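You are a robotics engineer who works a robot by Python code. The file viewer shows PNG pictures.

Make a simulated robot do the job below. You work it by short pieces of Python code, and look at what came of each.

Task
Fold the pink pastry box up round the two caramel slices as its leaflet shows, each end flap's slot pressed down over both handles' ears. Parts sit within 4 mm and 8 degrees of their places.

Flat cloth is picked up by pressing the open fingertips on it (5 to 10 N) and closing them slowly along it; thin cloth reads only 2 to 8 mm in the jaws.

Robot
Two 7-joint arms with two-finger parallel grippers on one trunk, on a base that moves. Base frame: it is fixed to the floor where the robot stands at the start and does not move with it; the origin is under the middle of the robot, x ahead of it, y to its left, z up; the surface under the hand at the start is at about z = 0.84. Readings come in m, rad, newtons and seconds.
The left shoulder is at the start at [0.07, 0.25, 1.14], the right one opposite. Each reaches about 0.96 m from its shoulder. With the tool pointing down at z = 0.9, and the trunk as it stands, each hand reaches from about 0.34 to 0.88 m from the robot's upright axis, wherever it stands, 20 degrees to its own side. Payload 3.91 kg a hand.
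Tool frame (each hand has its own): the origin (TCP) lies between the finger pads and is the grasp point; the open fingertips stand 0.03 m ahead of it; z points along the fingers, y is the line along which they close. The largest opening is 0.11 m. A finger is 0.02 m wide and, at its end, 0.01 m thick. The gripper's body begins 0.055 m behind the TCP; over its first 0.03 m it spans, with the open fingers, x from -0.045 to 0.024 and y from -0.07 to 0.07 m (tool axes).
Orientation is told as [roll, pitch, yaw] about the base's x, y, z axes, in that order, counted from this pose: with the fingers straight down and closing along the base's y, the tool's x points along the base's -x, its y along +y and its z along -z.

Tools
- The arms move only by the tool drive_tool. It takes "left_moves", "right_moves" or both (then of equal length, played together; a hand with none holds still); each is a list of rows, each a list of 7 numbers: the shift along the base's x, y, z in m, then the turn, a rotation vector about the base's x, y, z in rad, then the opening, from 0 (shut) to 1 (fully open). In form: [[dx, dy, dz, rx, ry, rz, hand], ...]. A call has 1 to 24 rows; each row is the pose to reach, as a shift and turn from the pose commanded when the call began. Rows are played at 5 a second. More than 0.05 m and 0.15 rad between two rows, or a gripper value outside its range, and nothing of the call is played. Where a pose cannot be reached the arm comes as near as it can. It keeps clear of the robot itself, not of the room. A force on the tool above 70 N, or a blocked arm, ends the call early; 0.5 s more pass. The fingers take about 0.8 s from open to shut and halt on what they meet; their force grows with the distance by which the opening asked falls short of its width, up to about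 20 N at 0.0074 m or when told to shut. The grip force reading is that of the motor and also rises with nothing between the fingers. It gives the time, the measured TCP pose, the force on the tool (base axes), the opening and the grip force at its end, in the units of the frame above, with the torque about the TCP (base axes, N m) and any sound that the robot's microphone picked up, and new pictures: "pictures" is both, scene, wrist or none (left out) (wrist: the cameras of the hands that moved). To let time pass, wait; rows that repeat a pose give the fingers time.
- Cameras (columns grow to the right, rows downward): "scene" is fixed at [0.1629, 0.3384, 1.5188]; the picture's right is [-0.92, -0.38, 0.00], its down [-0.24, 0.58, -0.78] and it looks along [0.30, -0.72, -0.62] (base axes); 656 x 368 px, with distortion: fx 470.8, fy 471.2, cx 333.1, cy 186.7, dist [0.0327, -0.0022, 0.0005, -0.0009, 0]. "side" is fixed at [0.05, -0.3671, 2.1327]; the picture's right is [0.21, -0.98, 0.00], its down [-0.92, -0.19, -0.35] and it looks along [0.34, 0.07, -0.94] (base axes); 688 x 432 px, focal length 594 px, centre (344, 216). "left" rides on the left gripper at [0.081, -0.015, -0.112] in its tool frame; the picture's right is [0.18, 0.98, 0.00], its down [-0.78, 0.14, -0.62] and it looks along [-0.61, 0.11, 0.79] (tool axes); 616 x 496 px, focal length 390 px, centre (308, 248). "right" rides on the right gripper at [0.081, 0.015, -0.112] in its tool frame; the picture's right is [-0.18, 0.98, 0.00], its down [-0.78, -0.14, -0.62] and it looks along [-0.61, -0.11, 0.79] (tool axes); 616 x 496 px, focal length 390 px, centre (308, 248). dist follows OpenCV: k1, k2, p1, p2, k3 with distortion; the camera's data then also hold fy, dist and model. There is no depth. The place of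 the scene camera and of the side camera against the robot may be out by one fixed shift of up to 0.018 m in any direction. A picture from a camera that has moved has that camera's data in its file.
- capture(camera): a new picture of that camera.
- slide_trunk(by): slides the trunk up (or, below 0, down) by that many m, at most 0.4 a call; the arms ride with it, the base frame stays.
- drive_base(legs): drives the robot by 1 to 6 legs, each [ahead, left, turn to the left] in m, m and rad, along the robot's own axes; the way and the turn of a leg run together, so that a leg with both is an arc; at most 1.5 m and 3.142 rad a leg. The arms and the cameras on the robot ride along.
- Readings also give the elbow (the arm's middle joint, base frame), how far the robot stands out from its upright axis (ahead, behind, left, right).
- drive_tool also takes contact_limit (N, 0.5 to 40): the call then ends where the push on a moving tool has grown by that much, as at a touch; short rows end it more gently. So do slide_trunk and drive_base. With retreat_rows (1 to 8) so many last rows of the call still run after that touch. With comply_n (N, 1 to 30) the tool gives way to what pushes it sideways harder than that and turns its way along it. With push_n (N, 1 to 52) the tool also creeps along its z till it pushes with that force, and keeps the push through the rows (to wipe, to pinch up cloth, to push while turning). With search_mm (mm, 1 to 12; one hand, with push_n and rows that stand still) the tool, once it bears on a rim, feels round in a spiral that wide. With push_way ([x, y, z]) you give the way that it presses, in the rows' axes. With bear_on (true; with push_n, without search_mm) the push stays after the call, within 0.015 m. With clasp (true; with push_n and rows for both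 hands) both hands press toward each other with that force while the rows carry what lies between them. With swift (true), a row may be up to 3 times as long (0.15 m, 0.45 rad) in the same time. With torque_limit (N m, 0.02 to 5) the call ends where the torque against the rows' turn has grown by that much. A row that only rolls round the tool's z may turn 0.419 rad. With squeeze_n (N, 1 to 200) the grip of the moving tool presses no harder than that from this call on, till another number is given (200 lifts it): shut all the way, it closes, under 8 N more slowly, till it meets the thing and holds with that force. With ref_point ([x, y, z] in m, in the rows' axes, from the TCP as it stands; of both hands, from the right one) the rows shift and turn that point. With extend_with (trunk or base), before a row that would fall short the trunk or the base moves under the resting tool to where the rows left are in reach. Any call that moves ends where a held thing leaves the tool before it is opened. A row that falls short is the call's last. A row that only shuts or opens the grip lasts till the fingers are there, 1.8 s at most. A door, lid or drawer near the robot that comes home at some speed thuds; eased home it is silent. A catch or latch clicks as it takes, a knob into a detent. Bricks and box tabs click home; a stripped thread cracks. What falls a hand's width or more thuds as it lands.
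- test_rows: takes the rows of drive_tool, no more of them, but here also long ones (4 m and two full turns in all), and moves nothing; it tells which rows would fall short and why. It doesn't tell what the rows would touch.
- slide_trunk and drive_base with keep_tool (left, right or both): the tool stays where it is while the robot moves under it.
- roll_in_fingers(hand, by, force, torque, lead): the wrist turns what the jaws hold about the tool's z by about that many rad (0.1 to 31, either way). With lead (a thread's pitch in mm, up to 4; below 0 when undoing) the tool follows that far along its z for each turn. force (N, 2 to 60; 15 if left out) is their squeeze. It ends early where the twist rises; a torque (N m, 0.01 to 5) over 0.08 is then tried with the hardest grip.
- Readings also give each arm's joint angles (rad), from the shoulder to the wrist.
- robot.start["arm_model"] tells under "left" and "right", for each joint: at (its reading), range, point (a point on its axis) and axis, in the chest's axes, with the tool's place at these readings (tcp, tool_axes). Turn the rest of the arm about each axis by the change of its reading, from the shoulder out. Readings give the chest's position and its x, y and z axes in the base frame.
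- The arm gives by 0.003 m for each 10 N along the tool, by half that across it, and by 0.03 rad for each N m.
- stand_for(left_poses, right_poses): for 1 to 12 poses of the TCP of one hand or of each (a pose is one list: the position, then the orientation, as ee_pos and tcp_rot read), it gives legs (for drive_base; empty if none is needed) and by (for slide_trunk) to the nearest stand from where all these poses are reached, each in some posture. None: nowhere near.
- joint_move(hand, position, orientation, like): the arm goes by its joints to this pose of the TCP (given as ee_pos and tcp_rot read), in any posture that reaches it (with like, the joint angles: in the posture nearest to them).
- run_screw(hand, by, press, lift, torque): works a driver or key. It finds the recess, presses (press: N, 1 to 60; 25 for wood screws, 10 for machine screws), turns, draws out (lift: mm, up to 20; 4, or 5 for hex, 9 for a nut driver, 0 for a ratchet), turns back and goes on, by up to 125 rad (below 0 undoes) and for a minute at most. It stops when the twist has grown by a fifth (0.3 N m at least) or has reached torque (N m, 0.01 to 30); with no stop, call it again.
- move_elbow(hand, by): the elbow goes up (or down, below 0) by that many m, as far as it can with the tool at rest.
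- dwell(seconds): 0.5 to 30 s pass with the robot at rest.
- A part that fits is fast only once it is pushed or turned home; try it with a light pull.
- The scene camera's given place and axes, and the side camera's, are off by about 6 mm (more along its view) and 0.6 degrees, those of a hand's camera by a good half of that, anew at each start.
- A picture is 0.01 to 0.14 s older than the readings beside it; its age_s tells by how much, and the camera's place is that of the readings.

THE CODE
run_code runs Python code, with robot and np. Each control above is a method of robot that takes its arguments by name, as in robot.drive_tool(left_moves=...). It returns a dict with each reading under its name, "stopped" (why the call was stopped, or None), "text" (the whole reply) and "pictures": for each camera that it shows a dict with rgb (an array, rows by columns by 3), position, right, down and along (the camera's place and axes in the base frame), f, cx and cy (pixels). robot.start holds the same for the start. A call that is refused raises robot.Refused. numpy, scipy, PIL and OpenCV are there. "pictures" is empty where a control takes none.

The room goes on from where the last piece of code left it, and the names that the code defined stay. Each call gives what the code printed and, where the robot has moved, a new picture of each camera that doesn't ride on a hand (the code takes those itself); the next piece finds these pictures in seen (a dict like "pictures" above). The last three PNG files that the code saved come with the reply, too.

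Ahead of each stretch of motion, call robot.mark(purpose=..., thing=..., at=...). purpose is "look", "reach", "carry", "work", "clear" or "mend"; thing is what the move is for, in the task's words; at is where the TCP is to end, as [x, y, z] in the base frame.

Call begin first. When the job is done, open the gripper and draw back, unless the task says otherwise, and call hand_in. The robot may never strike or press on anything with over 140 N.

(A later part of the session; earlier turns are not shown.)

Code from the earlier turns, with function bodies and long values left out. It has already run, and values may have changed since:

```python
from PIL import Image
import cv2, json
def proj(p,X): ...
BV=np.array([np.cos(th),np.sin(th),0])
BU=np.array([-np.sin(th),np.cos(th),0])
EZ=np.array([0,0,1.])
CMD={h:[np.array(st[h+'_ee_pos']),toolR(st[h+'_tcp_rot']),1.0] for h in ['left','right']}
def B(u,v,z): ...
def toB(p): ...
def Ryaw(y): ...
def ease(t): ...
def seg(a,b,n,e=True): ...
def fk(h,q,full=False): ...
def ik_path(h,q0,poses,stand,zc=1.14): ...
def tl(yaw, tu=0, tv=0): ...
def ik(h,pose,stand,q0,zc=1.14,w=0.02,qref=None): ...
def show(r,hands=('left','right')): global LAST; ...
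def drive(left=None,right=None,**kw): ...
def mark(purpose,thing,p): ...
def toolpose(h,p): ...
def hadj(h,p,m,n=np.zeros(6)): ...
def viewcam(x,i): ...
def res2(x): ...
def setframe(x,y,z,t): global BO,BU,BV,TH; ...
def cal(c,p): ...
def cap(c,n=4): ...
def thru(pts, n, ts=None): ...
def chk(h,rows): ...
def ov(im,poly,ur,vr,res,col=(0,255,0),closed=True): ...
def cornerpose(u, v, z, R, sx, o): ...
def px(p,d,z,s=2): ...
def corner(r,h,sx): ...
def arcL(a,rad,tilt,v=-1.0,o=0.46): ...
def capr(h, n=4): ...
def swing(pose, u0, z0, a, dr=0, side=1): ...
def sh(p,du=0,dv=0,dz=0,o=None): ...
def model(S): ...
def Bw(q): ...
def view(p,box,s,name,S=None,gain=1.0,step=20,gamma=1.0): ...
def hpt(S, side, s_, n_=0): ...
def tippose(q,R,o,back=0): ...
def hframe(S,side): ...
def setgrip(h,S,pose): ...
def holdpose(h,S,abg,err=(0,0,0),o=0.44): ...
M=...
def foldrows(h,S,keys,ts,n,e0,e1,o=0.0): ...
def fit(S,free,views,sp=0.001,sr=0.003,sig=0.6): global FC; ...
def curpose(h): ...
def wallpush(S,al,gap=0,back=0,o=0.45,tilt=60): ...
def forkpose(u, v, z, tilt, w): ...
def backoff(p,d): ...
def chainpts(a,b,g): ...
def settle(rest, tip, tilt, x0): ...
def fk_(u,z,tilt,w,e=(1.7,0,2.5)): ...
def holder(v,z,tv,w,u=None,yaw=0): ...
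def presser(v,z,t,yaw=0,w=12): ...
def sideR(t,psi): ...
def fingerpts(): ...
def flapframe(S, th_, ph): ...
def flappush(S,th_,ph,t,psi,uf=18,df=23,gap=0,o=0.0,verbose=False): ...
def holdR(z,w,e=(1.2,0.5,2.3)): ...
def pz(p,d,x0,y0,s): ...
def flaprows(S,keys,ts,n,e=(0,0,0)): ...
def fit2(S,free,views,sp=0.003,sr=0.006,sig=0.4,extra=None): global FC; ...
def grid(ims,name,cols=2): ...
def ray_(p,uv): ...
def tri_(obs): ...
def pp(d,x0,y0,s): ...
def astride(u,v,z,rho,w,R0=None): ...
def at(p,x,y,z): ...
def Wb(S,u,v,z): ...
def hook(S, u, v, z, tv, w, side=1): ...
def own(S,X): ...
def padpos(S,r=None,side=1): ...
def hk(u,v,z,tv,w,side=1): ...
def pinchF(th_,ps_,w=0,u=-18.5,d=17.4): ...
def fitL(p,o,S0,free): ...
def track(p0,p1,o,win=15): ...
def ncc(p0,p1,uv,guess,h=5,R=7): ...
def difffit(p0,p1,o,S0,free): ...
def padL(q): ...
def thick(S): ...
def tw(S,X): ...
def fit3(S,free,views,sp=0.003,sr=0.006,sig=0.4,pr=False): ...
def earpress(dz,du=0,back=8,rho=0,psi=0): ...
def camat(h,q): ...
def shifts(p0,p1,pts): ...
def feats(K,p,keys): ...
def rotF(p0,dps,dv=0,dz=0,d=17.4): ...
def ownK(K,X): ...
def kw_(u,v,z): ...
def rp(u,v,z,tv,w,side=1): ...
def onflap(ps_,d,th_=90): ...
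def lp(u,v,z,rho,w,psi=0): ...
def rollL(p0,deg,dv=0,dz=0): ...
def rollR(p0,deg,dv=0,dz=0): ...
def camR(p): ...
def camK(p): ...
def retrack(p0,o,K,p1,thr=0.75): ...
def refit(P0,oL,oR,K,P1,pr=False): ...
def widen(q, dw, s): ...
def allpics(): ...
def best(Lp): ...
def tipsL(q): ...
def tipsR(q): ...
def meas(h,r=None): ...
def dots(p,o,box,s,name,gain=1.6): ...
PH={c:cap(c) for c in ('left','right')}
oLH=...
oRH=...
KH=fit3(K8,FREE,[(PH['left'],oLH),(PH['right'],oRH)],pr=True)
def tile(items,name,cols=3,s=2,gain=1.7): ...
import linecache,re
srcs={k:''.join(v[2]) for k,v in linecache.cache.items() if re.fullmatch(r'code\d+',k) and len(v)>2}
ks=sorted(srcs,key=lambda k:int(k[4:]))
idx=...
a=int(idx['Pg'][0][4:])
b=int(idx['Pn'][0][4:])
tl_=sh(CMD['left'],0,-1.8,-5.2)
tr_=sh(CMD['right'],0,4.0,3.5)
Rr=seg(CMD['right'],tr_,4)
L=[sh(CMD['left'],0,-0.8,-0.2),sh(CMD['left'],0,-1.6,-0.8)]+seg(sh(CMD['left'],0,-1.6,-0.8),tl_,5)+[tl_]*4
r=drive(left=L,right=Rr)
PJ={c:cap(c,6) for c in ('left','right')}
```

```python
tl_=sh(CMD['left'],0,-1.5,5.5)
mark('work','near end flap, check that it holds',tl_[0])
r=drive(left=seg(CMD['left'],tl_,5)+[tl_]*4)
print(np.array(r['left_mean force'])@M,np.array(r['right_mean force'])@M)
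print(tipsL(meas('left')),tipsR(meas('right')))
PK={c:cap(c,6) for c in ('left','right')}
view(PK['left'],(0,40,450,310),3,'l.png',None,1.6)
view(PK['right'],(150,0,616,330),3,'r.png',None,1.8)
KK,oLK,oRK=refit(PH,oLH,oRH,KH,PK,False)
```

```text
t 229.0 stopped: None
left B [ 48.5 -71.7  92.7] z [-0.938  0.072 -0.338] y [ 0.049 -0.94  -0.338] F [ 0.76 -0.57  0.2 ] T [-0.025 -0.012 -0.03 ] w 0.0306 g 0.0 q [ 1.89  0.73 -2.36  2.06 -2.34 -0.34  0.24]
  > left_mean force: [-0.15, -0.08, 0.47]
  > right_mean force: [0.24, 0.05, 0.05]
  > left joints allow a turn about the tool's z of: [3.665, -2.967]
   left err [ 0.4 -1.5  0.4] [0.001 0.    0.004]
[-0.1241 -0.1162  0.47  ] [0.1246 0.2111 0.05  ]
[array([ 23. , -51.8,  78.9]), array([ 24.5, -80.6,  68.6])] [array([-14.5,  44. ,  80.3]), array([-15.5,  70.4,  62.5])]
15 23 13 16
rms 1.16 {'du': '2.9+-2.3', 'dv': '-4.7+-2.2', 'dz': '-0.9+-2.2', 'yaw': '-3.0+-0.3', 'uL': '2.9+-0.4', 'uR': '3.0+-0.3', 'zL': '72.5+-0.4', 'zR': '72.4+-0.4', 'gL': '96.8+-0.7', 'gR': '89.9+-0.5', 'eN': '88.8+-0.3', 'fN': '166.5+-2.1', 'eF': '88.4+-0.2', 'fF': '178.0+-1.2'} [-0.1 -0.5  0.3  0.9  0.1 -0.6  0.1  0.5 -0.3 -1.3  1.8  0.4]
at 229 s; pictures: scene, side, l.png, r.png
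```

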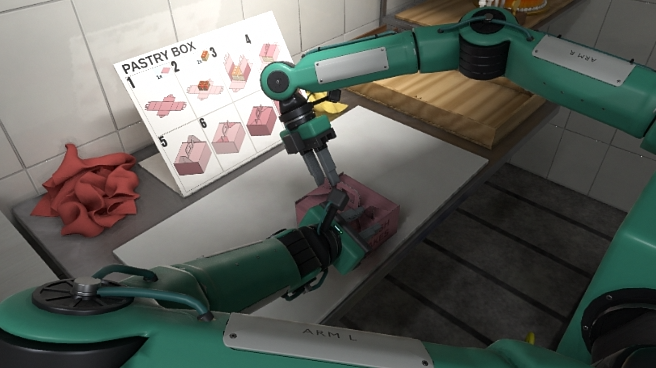

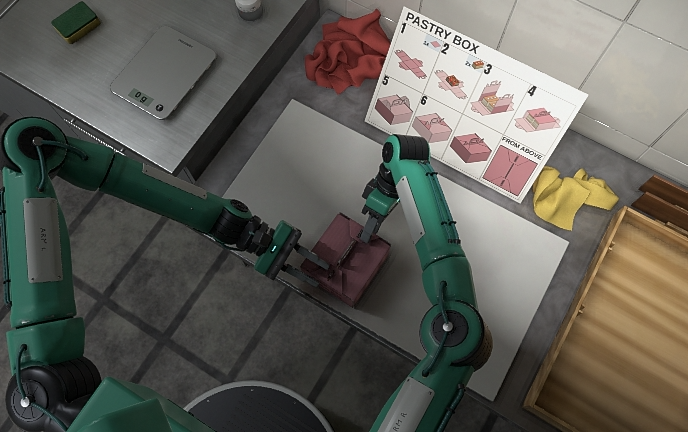

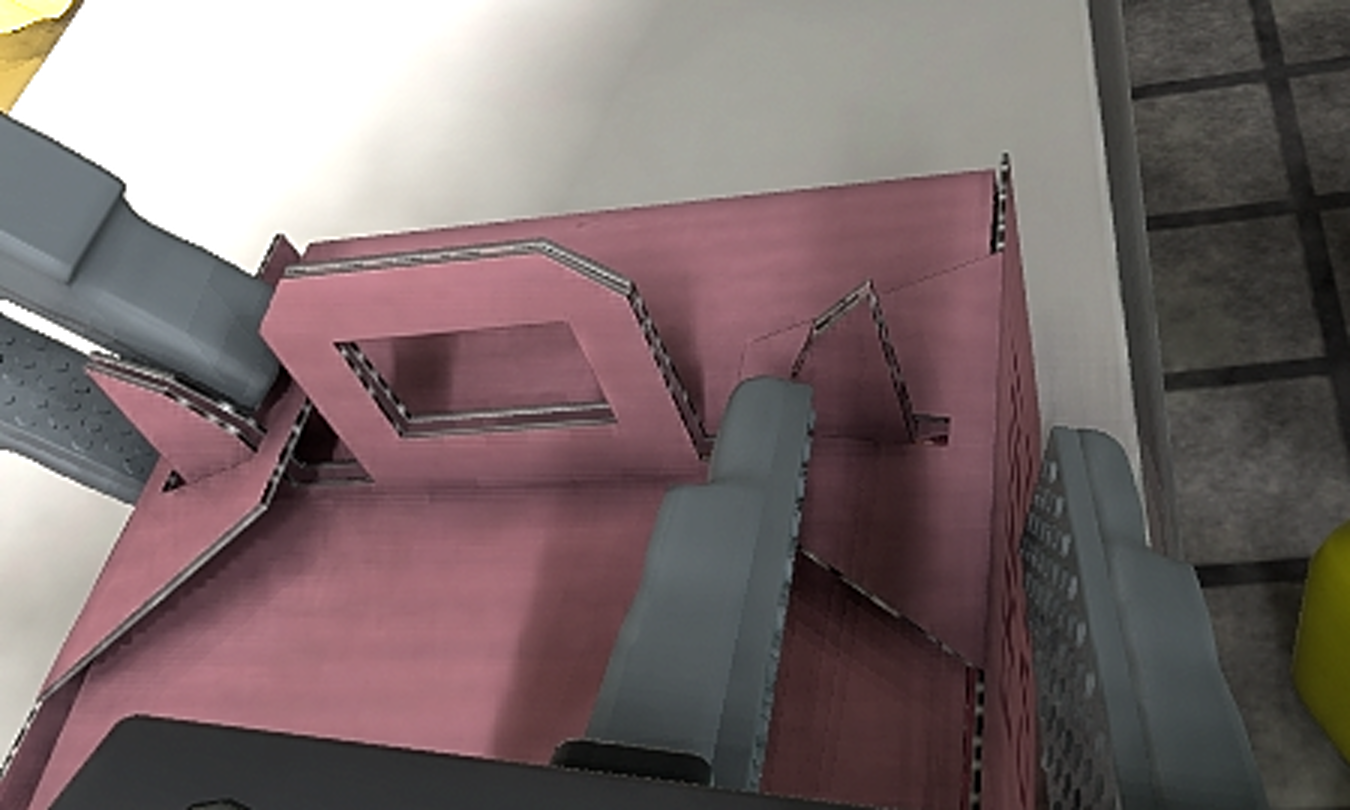

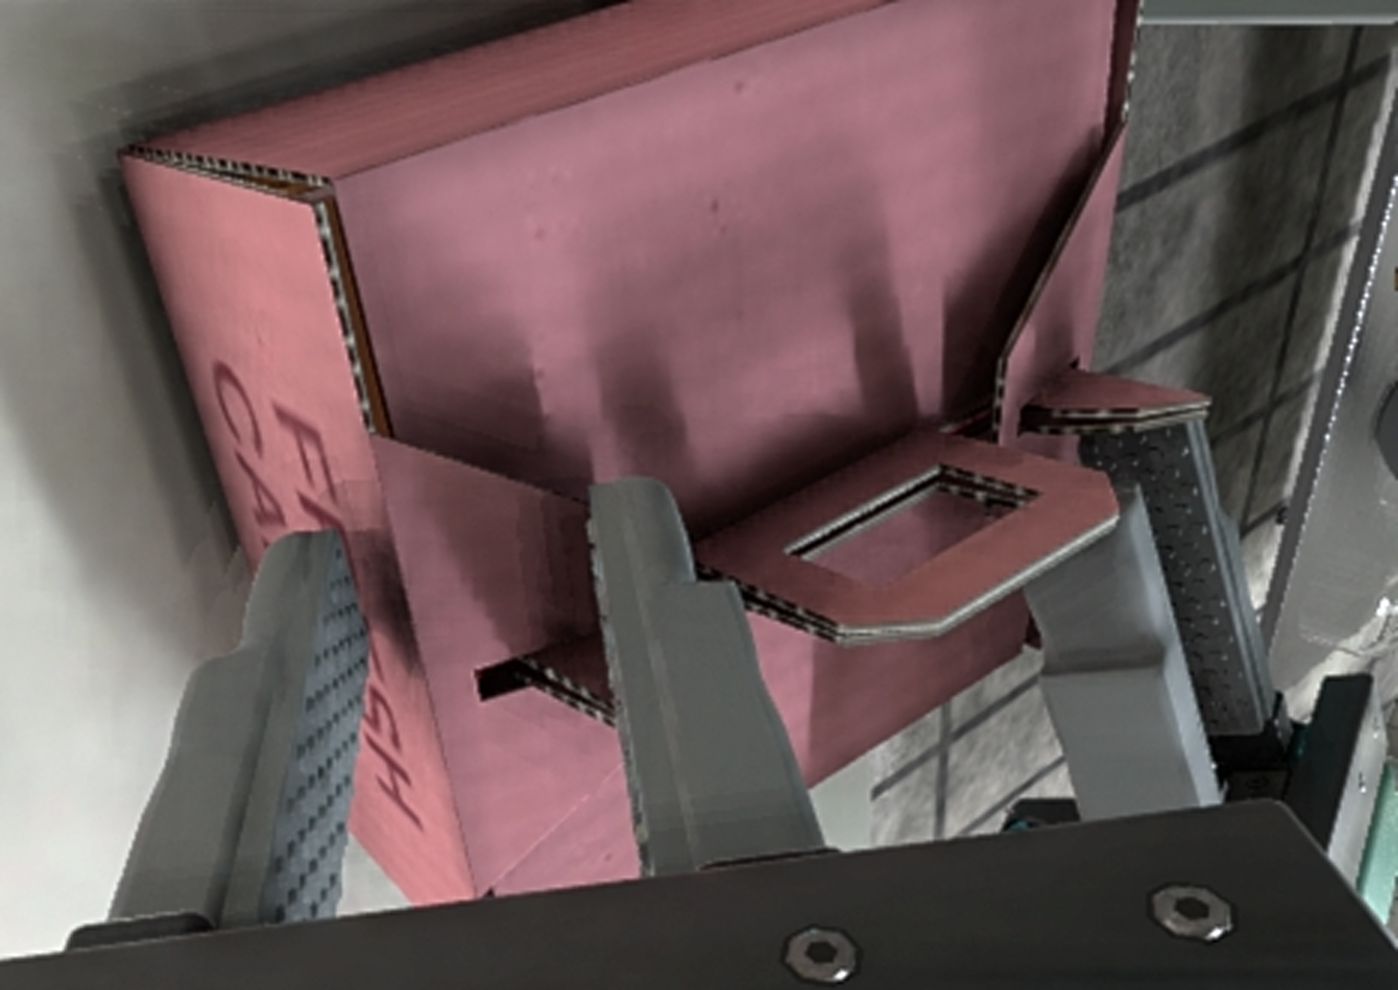

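```python
def crop(p,X,hw,hh,s,lab,gain=2.0):
    q=proj(p,X);x0,y0=int(q[0]-hw),int(q[1]-hh)
    a=np.zeros((2*hh,2*hw,3));H,W=p['rgb'].shape[:2]
    xs,ys=max(0,x0),max(0,y0);xe,ye=min(W,x0+2*hw),min(H,y0+2*hh)
    a[ys-y0:ye-y0,xs-x0:xe-x0]=p['rgb'][ys:ye,xs:xe]
    a=cv2.resize(np.clip(a*gain,0,255).astype(np.uint8),None,fx=s,fy=s,interpolation=cv2.INTER_CUBIC).copy();cv2.putText(a,lab,(5,20),0,0.7,(255,255,0),2);return a
def sheet(ims,cols,name):
    h,w=ims[0].shape[:2];rows=(len(ims)+cols-1)//cols;out=np.zeros((rows*h,cols*w,3),np.uint8)
    for i,a in enumerate(ims): out[i//cols*h:i//cols*h+h,i%cols*w:i%cols*w+w]=a
    Image.fromarray(out).save(name)
sheet([crop(globals()[k]['left'],B(4,dv-12,80),50,28,5,k,1.7) for k,dv in (('Po',2),('Pt',-3),('PA',-4),('PE',-4),('PG',-4),('PH',-4),('PI',-4),('PJ',-4),('PK',-4))],3,'a.png')
sheet([crop(globals()[k]['right'],B(5,dv-52,80),48,32,5,k,2.4) for k,dv in (('Pv',-3),('Pz',-4),('PA',-4),('PE',-4),('PG',-4),('PH',-4),('PI',-4),('PJ',-4),('PK',-4))],3,'b.png')
sheet([crop(globals()[k]['right'],B(0,dv+60,76),40,30,6,k,2.4) for k,dv in (('Py',-4),('Pz',-4),('PA',-4),('PE',-4),('PG',-4),('PH',-4),('PI',-4),('PJ',-4),('PK',-4))],3,'c.png')
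```

```text
at 229 s; pictures: a.png, b.png, c.png
```

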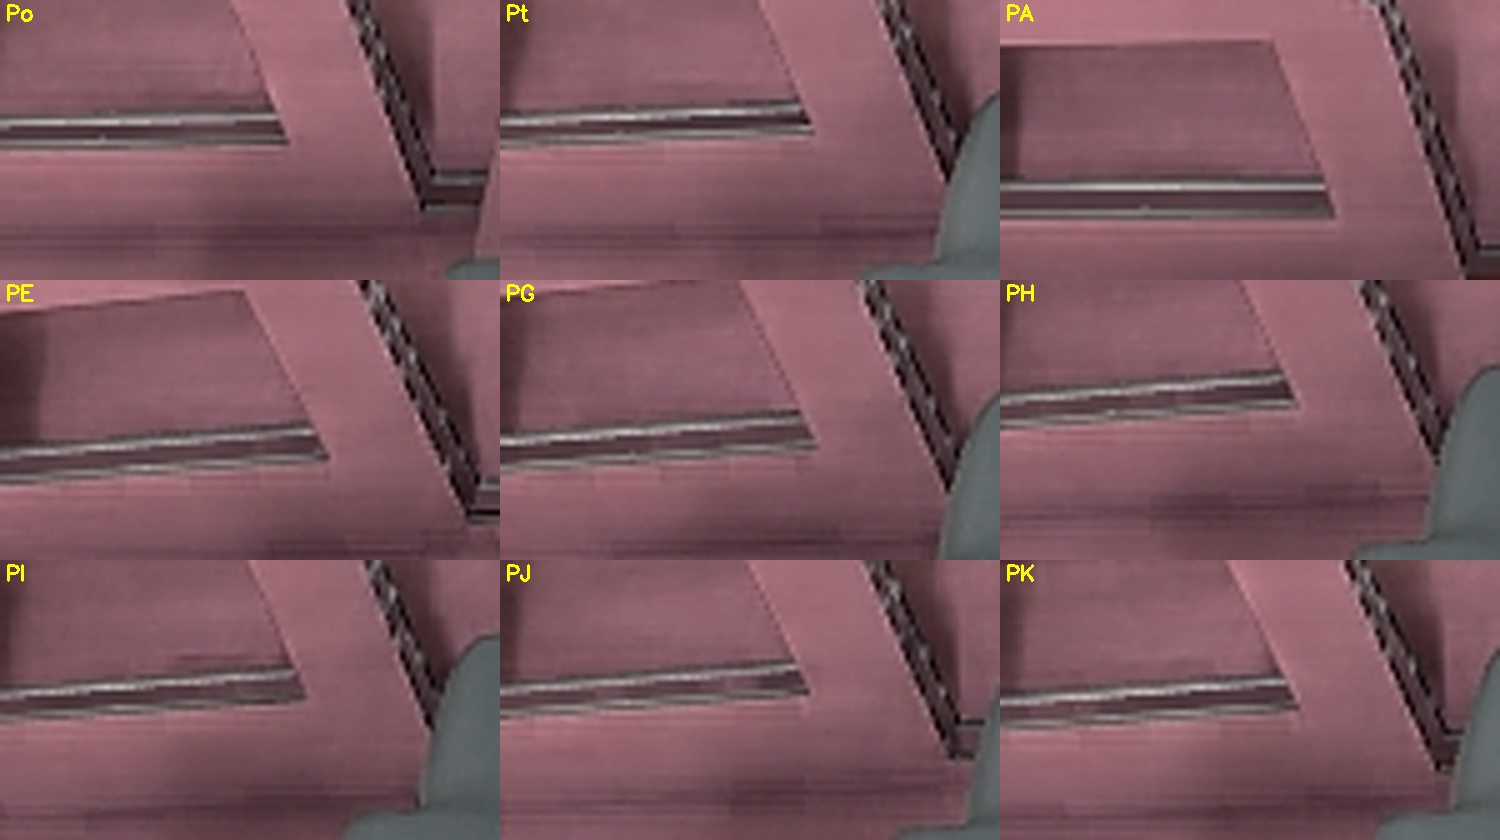

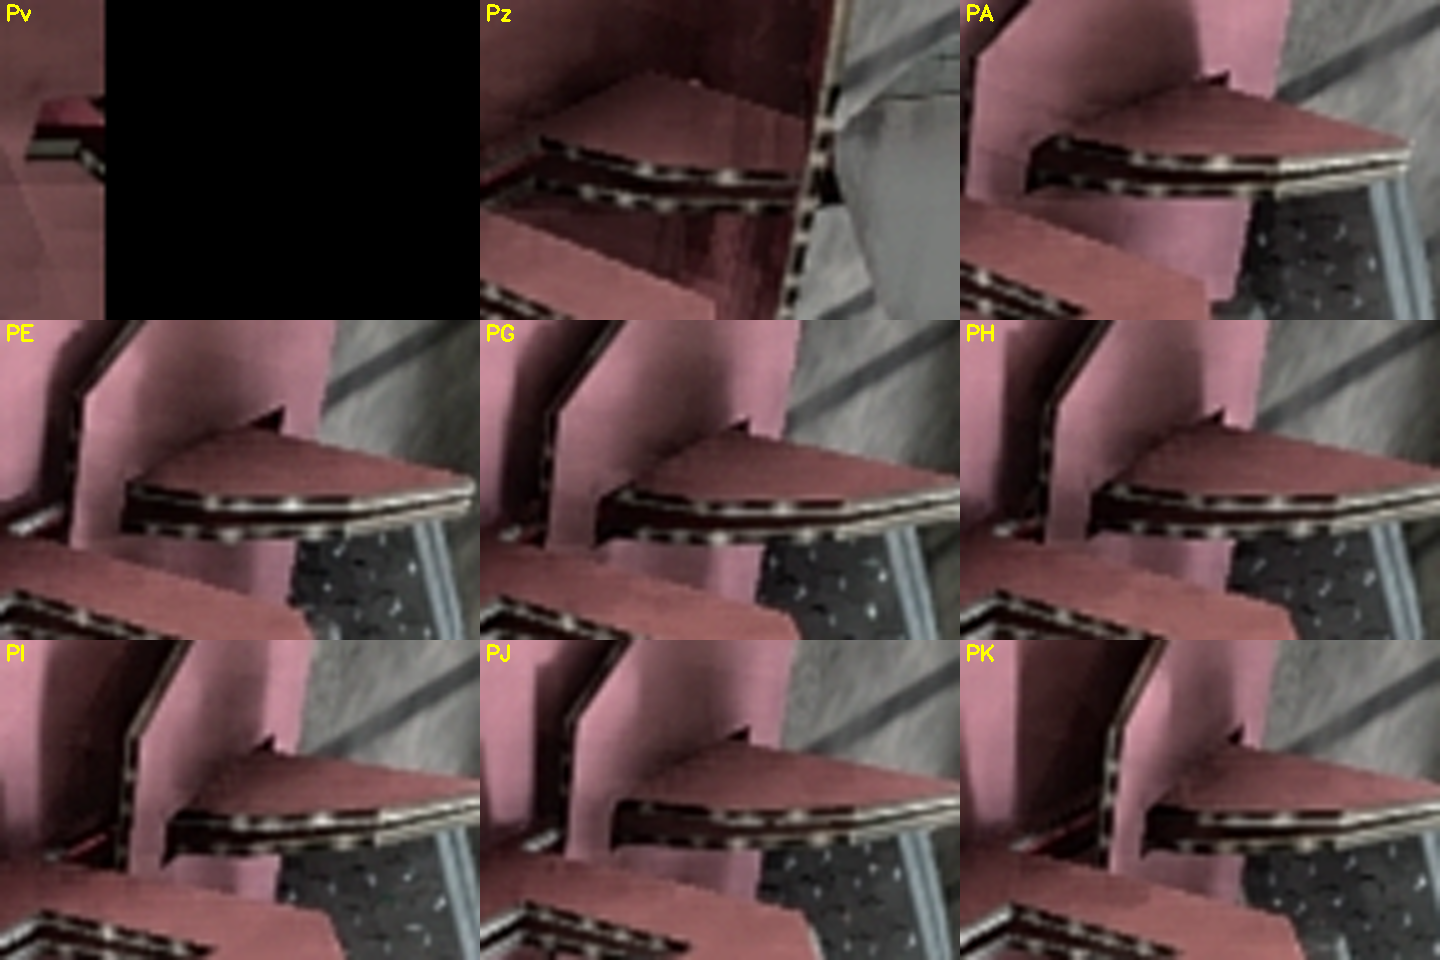

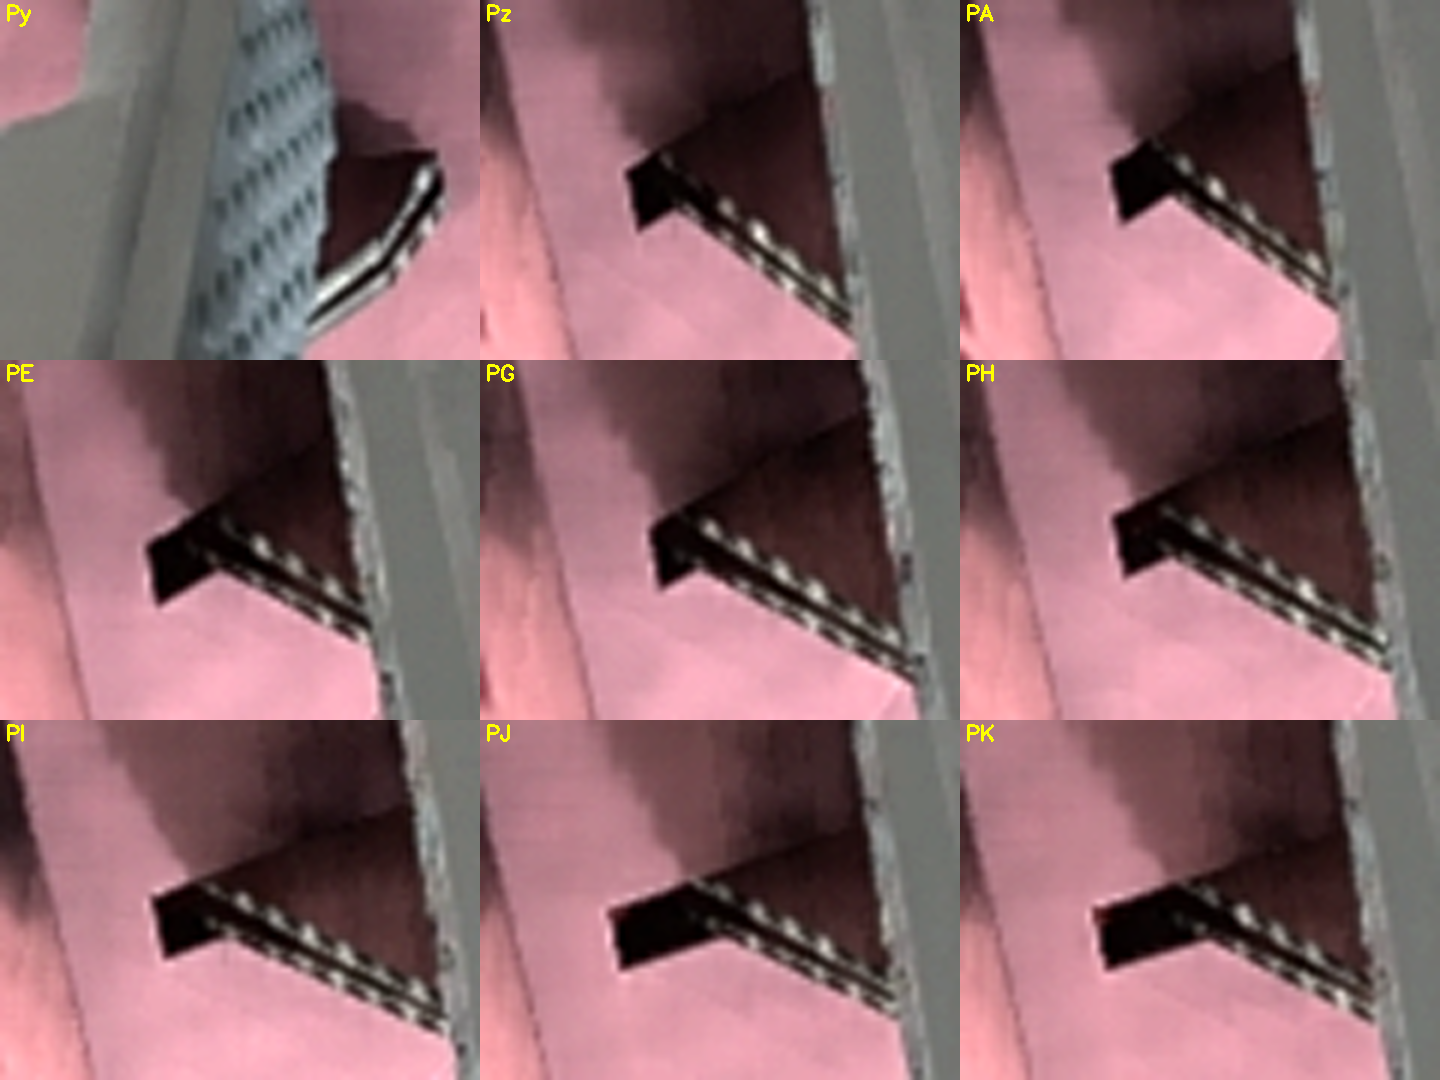

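```python
pl,pr=CMD['left'],CMD['right']
aL=sh(pl,0,3.3,-6.6);aR=sh(pr,0,-4.7,-9.3)
bL=sh(aL,0,2.6,0);bR=sh(aR,0,-2.4,0)
L=seg(pl,aL,6)+seg(aL,bL,3)+[bL]*4;Rr=seg(pr,aR,6)+seg(aR,bR,3)+[bR]*4
mark('mend','end flaps',bL[0])
r=drive(left=L,right=Rr)
print(np.array(r['left_mean force'])@M,np.array(r['right_mean force'])@M)
print(tipsL(meas('left')),tipsR(meas('right')))
PL={c:cap(c,6) for c in ('left','right')}
view(PL['left'],(0,40,450,310),3,'l.png',None,1.6)
view(PL['right'],(150,0,616,330),3,'r.png',None,1.8)
KL2,oLL,oRL=refit(PH,oLH,oRH,KH,PL,False)
```

```text
t 231.7 stopped: None
left B [ 46.5 -66.   85.5] z [-0.938  0.069 -0.339] y [ 0.053 -0.94  -0.337] F [-0.24 -2.56  1.8 ] T [ 0.069 -0.013 -0.08 ] w 0.0313 g 2.0 q [ 1.88  0.72 -2.36  2.04 -2.35 -0.35  0.24]
right B [-15.8  70.1  89.7] z [ 0.025 -0.555 -0.831] y [ 0.031 -0.831  0.556] F [0.69 4.2  2.1 ] T [-0.085  0.029 -0.07 ] w 0.0326 g 1.3 q [ 1.68  0.08 -1.96  0.92  2.32 -1.75 -0.76]
  > left_mean force: [-3.09, 1.07, 1.09]
  > right_mean force: [3.45, -0.9, 2.09]
  > left joints allow a turn about the tool's z of: [3.665, -2.967]
  > right joints allow a turn about the tool's z of: [4.014, -2.269]
   left err [-1.6 -1.7 -0.2] [0.002 0.001 0.001]
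   right err [-0.5  2.3  2.6] [-0.01   0.003 -0.005]
[ 0.0176 -3.27    1.09  ] [0.2593 3.556  2.09  ]
[array([ 21. , -45.8,  71.8]), array([ 22.6, -75.3,  61.2])] [array([-14.5,  39.9,  73.8]), array([-15.6,  67. ,  55.7])]
21 23 16 16
rms 1.02 {'du': '3.2+-2.1', 'dv': '-3.5+-2.2', 'dz': '-1.3+-2.1', 'yaw': '-3.2+-0.2', 'uL': '1.6+-0.4', 'uR': '2.8+-0.2', 'zL': '68.4+-0.3', 'zR': '70.5+-0.2', 'gL': '98.1+-0.6', 'gR': '89.8+-0.4', 'eN': '89.2+-0.2', 'fN': '179.5+-0.3', 'eF': '91.3+-0.2', 'fF': '179.6+-0.4'} [-0.3 -0.2 -0.1  1.4 -0.5 -0.4  0.3  0.2  0.1 -1.2  0.9  0.2]
at 232 s; pictures: scene, side, l.png, r.png
```

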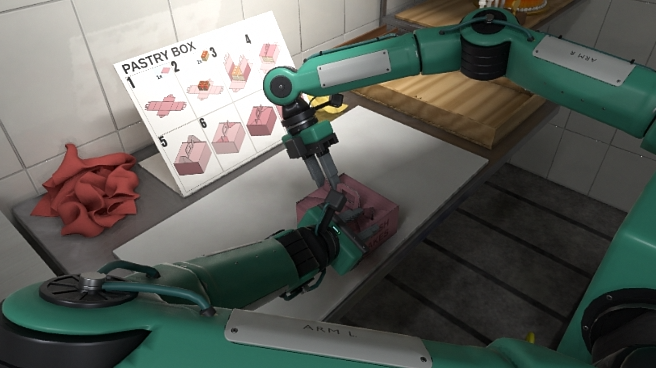

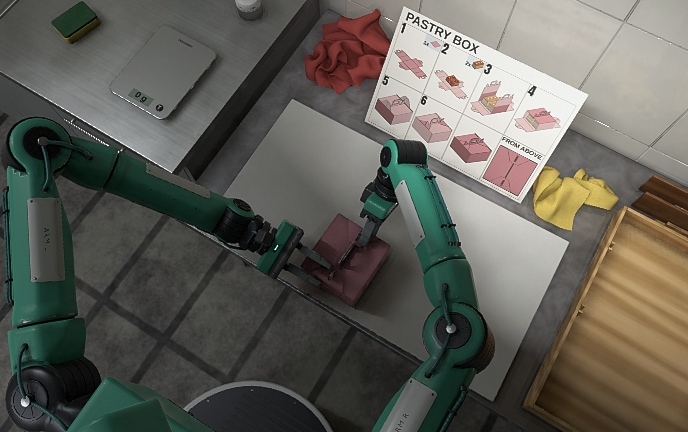

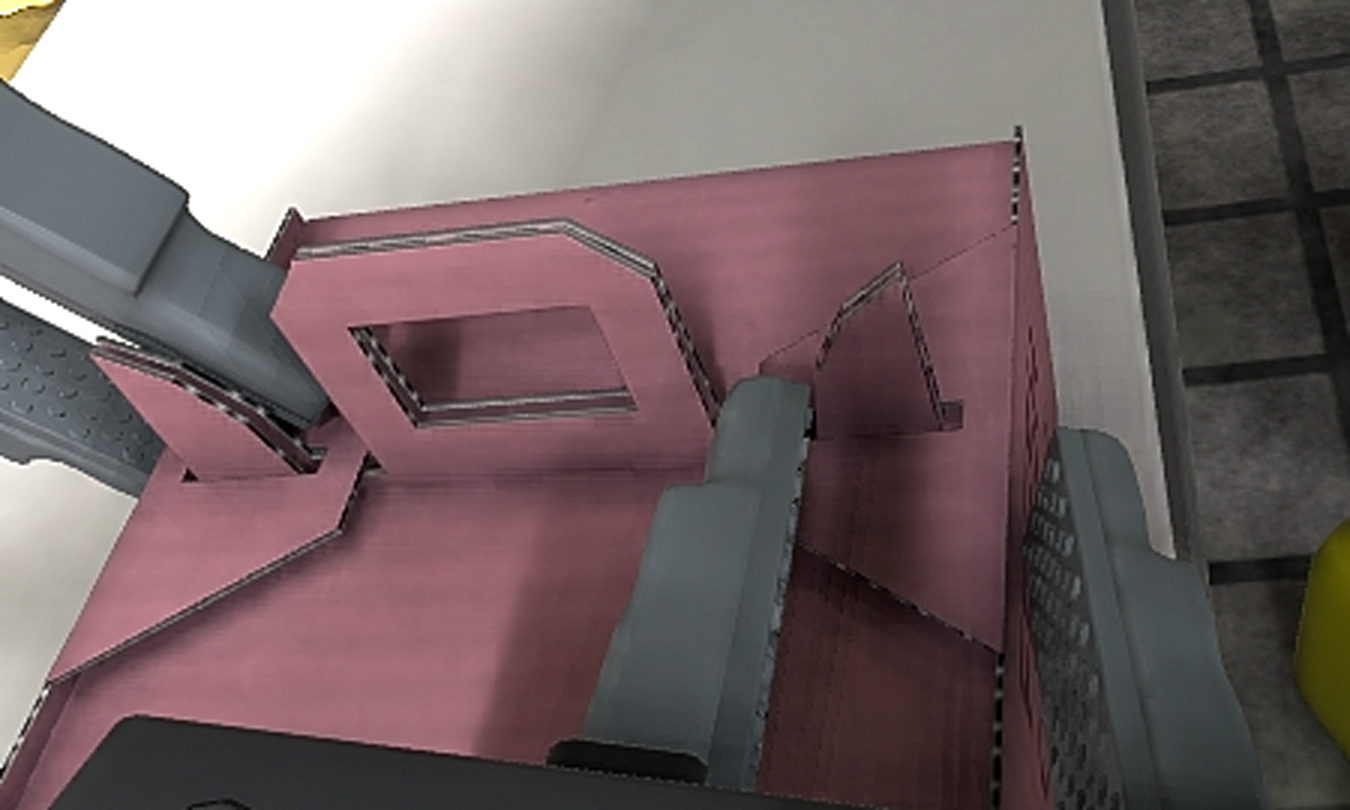

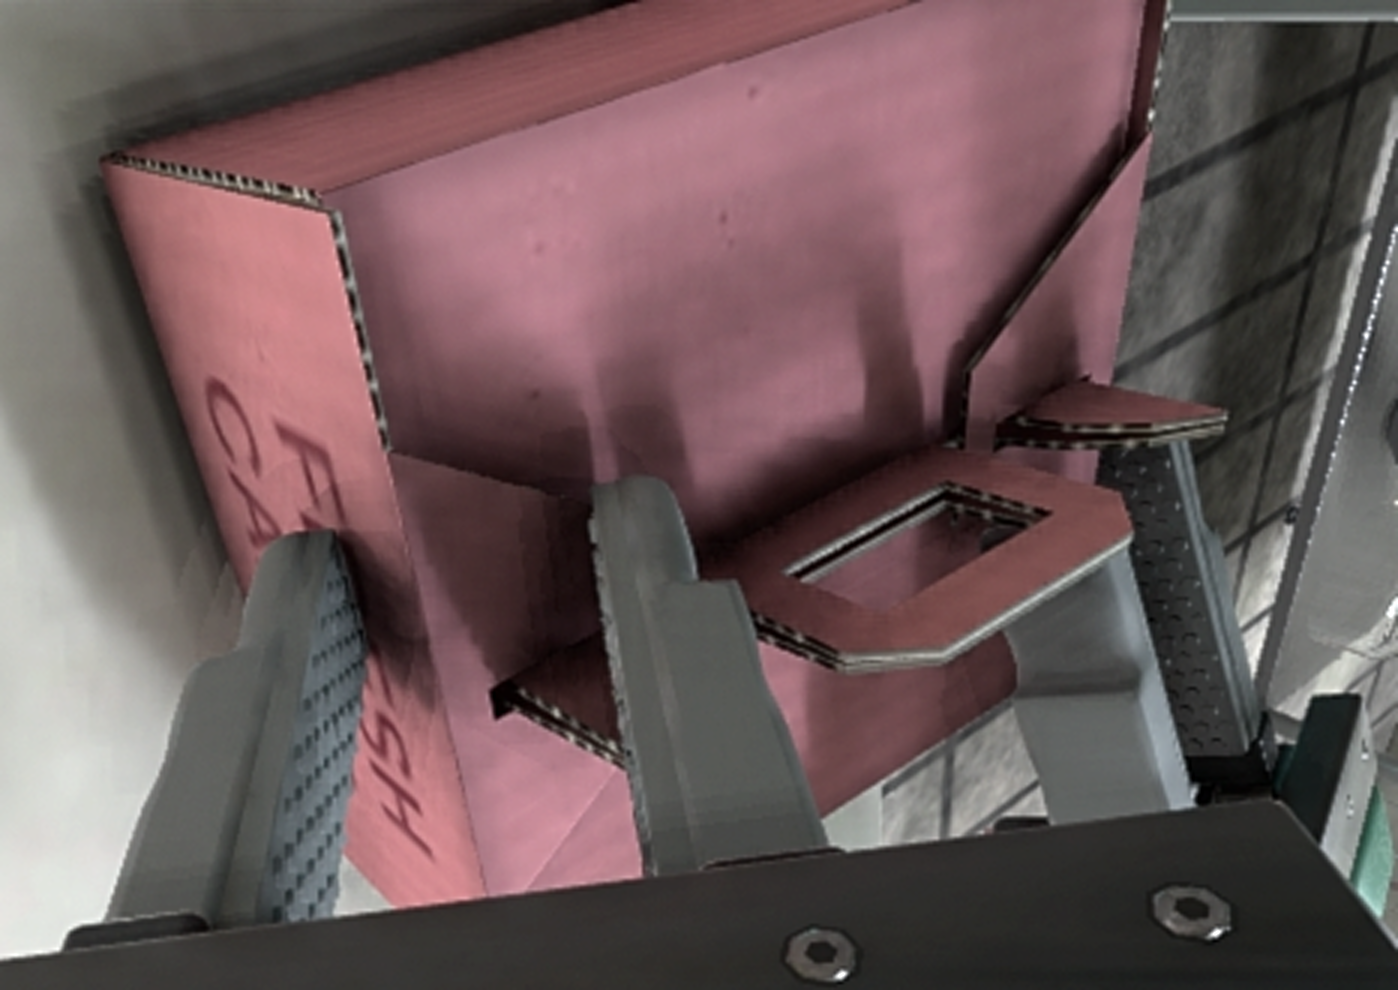

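```python
pl,pr=CMD['left'],CMD['right']
cL=sh(pl,0,2.0,0);cR=sh(pr,0,-2.0,0)
kk=[0.15,0.35,0.55,0.75,0.9,1,1,1,1,1]
L=seg(pl,cL,3)+[cL]+[rollL(cL,-4*a,0,-2.0*a) for a in kk];Rr=seg(pr,cR,3)+[cR]+[rollR(cR,-4*a,0,-2.0*a) for a in kk]
mark('work','end flaps, slots pressed down over the ears',L[-1][0])
r=drive(left=L,right=Rr)
print(np.array(r['left_mean force'])@M,np.array(r['right_mean force'])@M)
print(tipsL(meas('left')),tipsR(meas('right')))
PM={c:cap(c,6) for c in ('left','right')}
view(PM['left'],(0,40,450,310),3,'l.png',None,1.6)
view(PM['right'],(150,0,616,330),3,'r.png',None,1.8)
KM,oLM,oRM=refit(PL,oLL,oRL,KL2,PM,False)
```

```text
t 234.6 stopped: None
left B [ 48.  -65.1  83.9] z [-0.942  0.063 -0.331] y [ 0.032 -0.961 -0.274] F [-0.58 -6.04  4.8 ] T [ 0.104 -0.13  -0.17 ] w 0.032 g 2.9 q [ 1.88  0.7  -2.38  2.03 -2.33 -0.38  0.29]
right B [-15.   66.1  88. ] z [ 0.023 -0.487 -0.873] y [ 0.028 -0.873  0.487] F [0.27 7.94 4.6 ] T [-0.237  0.017 -0.06 ] w 0.0332 g 2.1 q [ 1.71  0.11 -1.96  1.01  2.27 -1.67 -0.73]
  > left_mean force: [-5.63, 1.36, 5.21]
  > right_mean force: [7.4, -2.11, 4.36]
  > left joints allow a turn about the tool's z of: [3.665, -2.967]
  > right joints allow a turn about the tool's z of: [4.014, -2.269]
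   left err [-0.4 -3.8  1. ] [ 0.004 -0.008 -0.005]
   right err [0.2 2.7 2.8] [-0.02   0.005 -0.001]
[-0.5261 -5.768   5.21  ] [0.3863 7.6852 4.36  ]
[array([ 22.6, -45.1,  69.3]), array([ 23.6, -75.9,  60.5])] [array([-13.9,  37. ,  69.9]), array([-14.8,  66. ,  53.7])]
8 21 15 16
rms 1.29 {'du': '3.5+-2.2', 'dv': '-4.5+-2.2', 'dz': '-0.6+-2.2', 'yaw': '-3.5+-0.3', 'uL': '1.6+-20.0', 'uR': '2.8+-0.2', 'zL': '68.4+-20.0', 'zR': '67.5+-0.3', 'gL': '98.1+-20.0', 'gR': '90.7+-0.4', 'eN': '88.9+-0.2', 'fN': '182.9+-0.5', 'eF': '91.2+-0.2', 'fF': '188.3+-2.0'} [-0.5 -0.4  0.1  0.2 -1.1 -0.2  0.5  0.4 -0.1 -1.2  2.  -0.2]
at 235 s; pictures: scene, side, l.png, r.png
```

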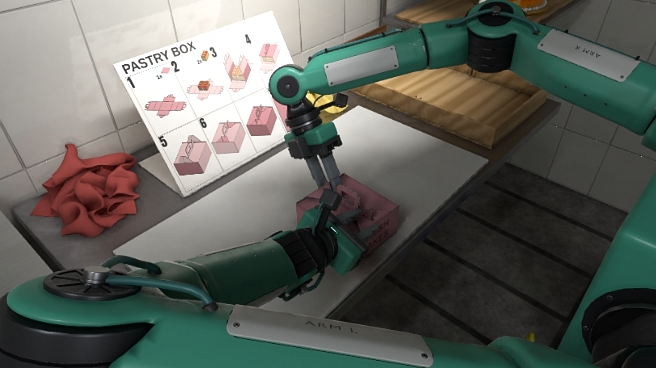

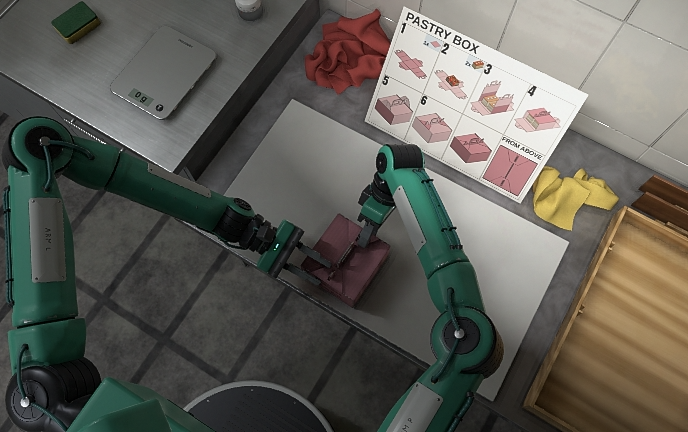

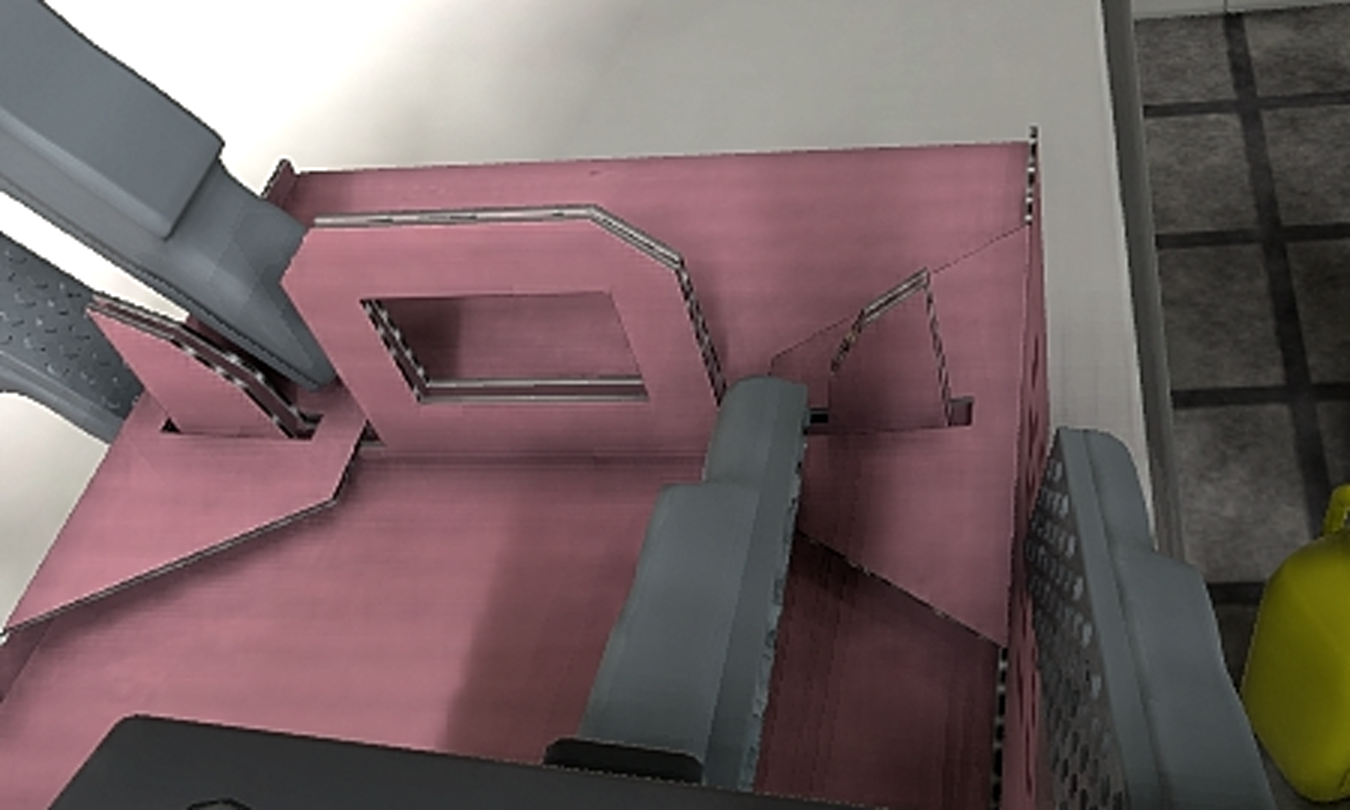

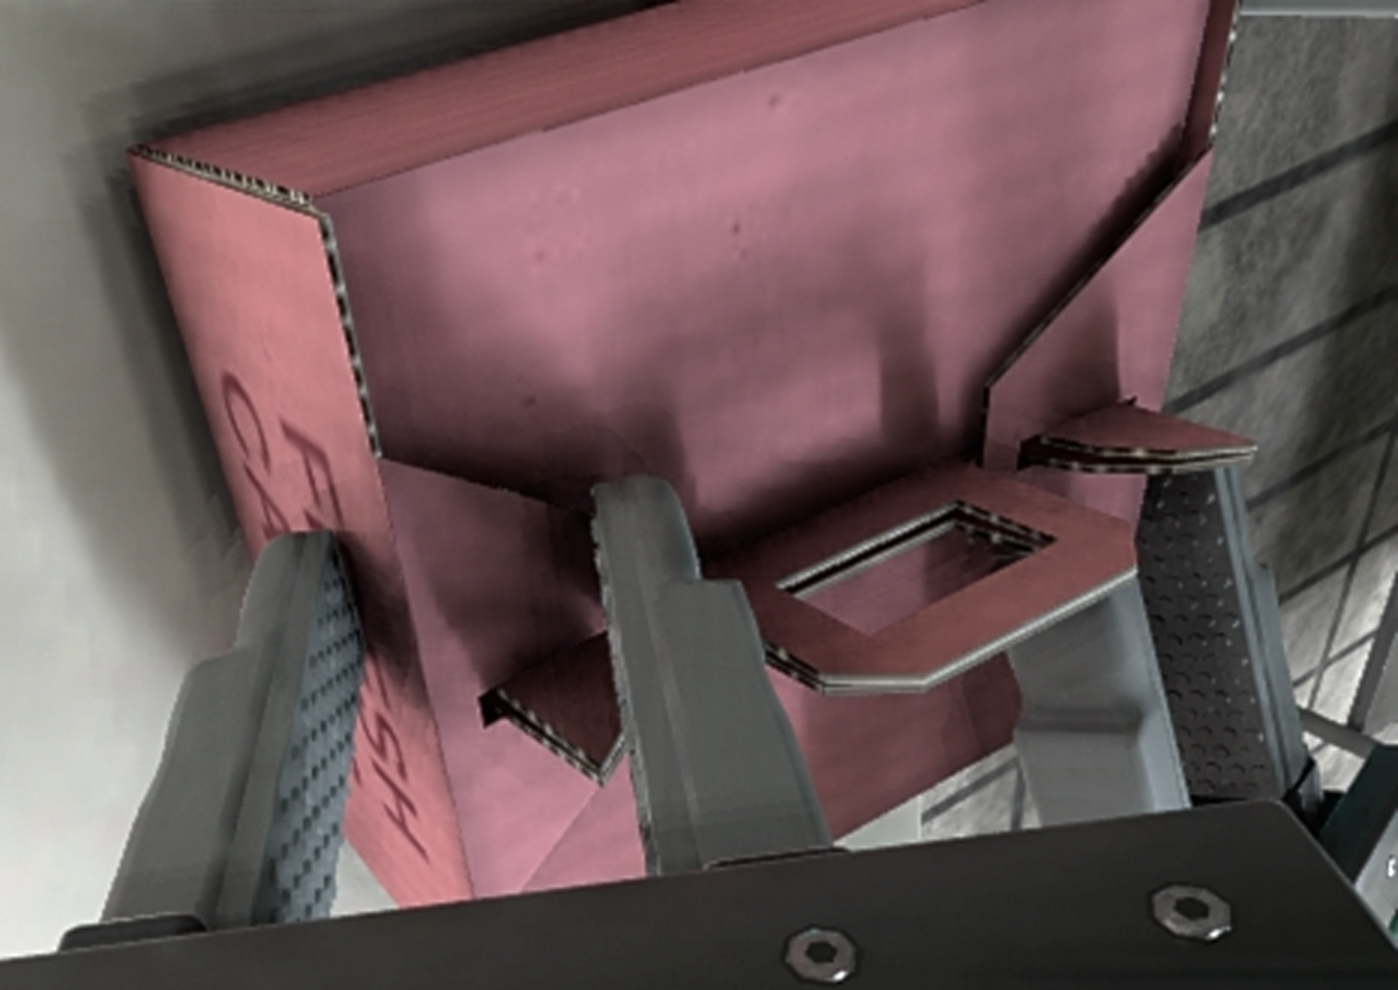

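```python
pl,pr=CMD['left'],CMD['right']
dL=sh(aL,0,-1.2,-0.7);dR=sh(aR,0,2.0,6.5)
mR=sh(rollR(aR,-3),0,0.8,-1.0)
L=seg(pl,dL,5)+[dL]*9;Rr=seg(pr,mR,3)+[mR]+seg(mR,dR,6)+[dR]*4
mark('mend','near end flap',dL[0])
r=drive(left=L,right=Rr)
print(np.array(r['left_mean force'])@M,np.array(r['right_mean force'])@M)
print(tipsL(meas('left')),tipsR(meas('right')))
PN={c:cap(c,6) for c in ('left','right')}
view(PN['left'],(0,40,450,310),3,'l.png',None,1.6)
view(PN['right'],(150,0,616,330),3,'r.png',None,1.8)
KN,oLN,oRN=refit(PH,oLH,oRH,KH,PN,False)
```

```text
t 237.5 stopped: None
left B [ 49.2 -69.3  85.9] z [-0.938  0.068 -0.339] y [ 0.053 -0.941 -0.335] F [-0.73  0.35  2.3 ] T [-0.026 -0.076  0.04 ] w 0.0309 g 0.4 q [ 1.88  0.72 -2.36  2.05 -2.34 -0.35  0.23]
right B [-14.8  71.1  93.9] z [ 0.021 -0.552 -0.834] y [ 0.029 -0.833  0.552] F [-0.22 -0.35 -1.  ] T [-0.041  0.003 -0.04 ] w 0.032 g 0.3 q [ 1.69  0.07 -1.96  0.9   2.33 -1.76 -0.77]
  > left_mean force: [0.12, -0.26, 2.42]
  > right_mean force: [0.01, 0.03, -0.2]
  > left joints allow a turn about the tool's z of: [3.665, -2.967]
  > right joints allow a turn about the tool's z of: [4.014, -2.269]
   left err [ 1.1 -1.2  0.9] [0.005 0.001 0.001]
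   right err [ 0.5 -1.1  0.3] [-0.014  0.001 -0.001]
[-0.2075  0.1974  2.42  ] [ 0.0316 -0.0002 -0.2   ]
[array([ 23.6, -49.4,  72.1]), array([ 25.3, -78.5,  61.7])] [array([-13.7,  41.2,  77.7]), array([-14.6,  67.9,  60. ])]
9 23 14 16
rms 0.85 {'du': '3.2+-2.2', 'dv': '-4.6+-2.2', 'dz': '-1.2+-2.1', 'yaw': '-3.2+-0.3', 'uL': '1.7+-4.0', 'uR': '2.6+-0.3', 'zL': '69.3+-0.5', 'zR': '69.9+-0.3', 'gL': '96.8+-19.6', 'gR': '90.0+-0.5', 'eN': '88.9+-0.3', 'fN': '180.3+-0.4', 'eF': '88.8+-0.2', 'fF': '167.3+-0.5'} [ 0.2 -0.4  0.   0.8 -0.2 -0.3 -0.2  0.4 -0.  -1.8  0.4  0.3]
at 238 s; pictures: scene, side, l.png, r.png
```

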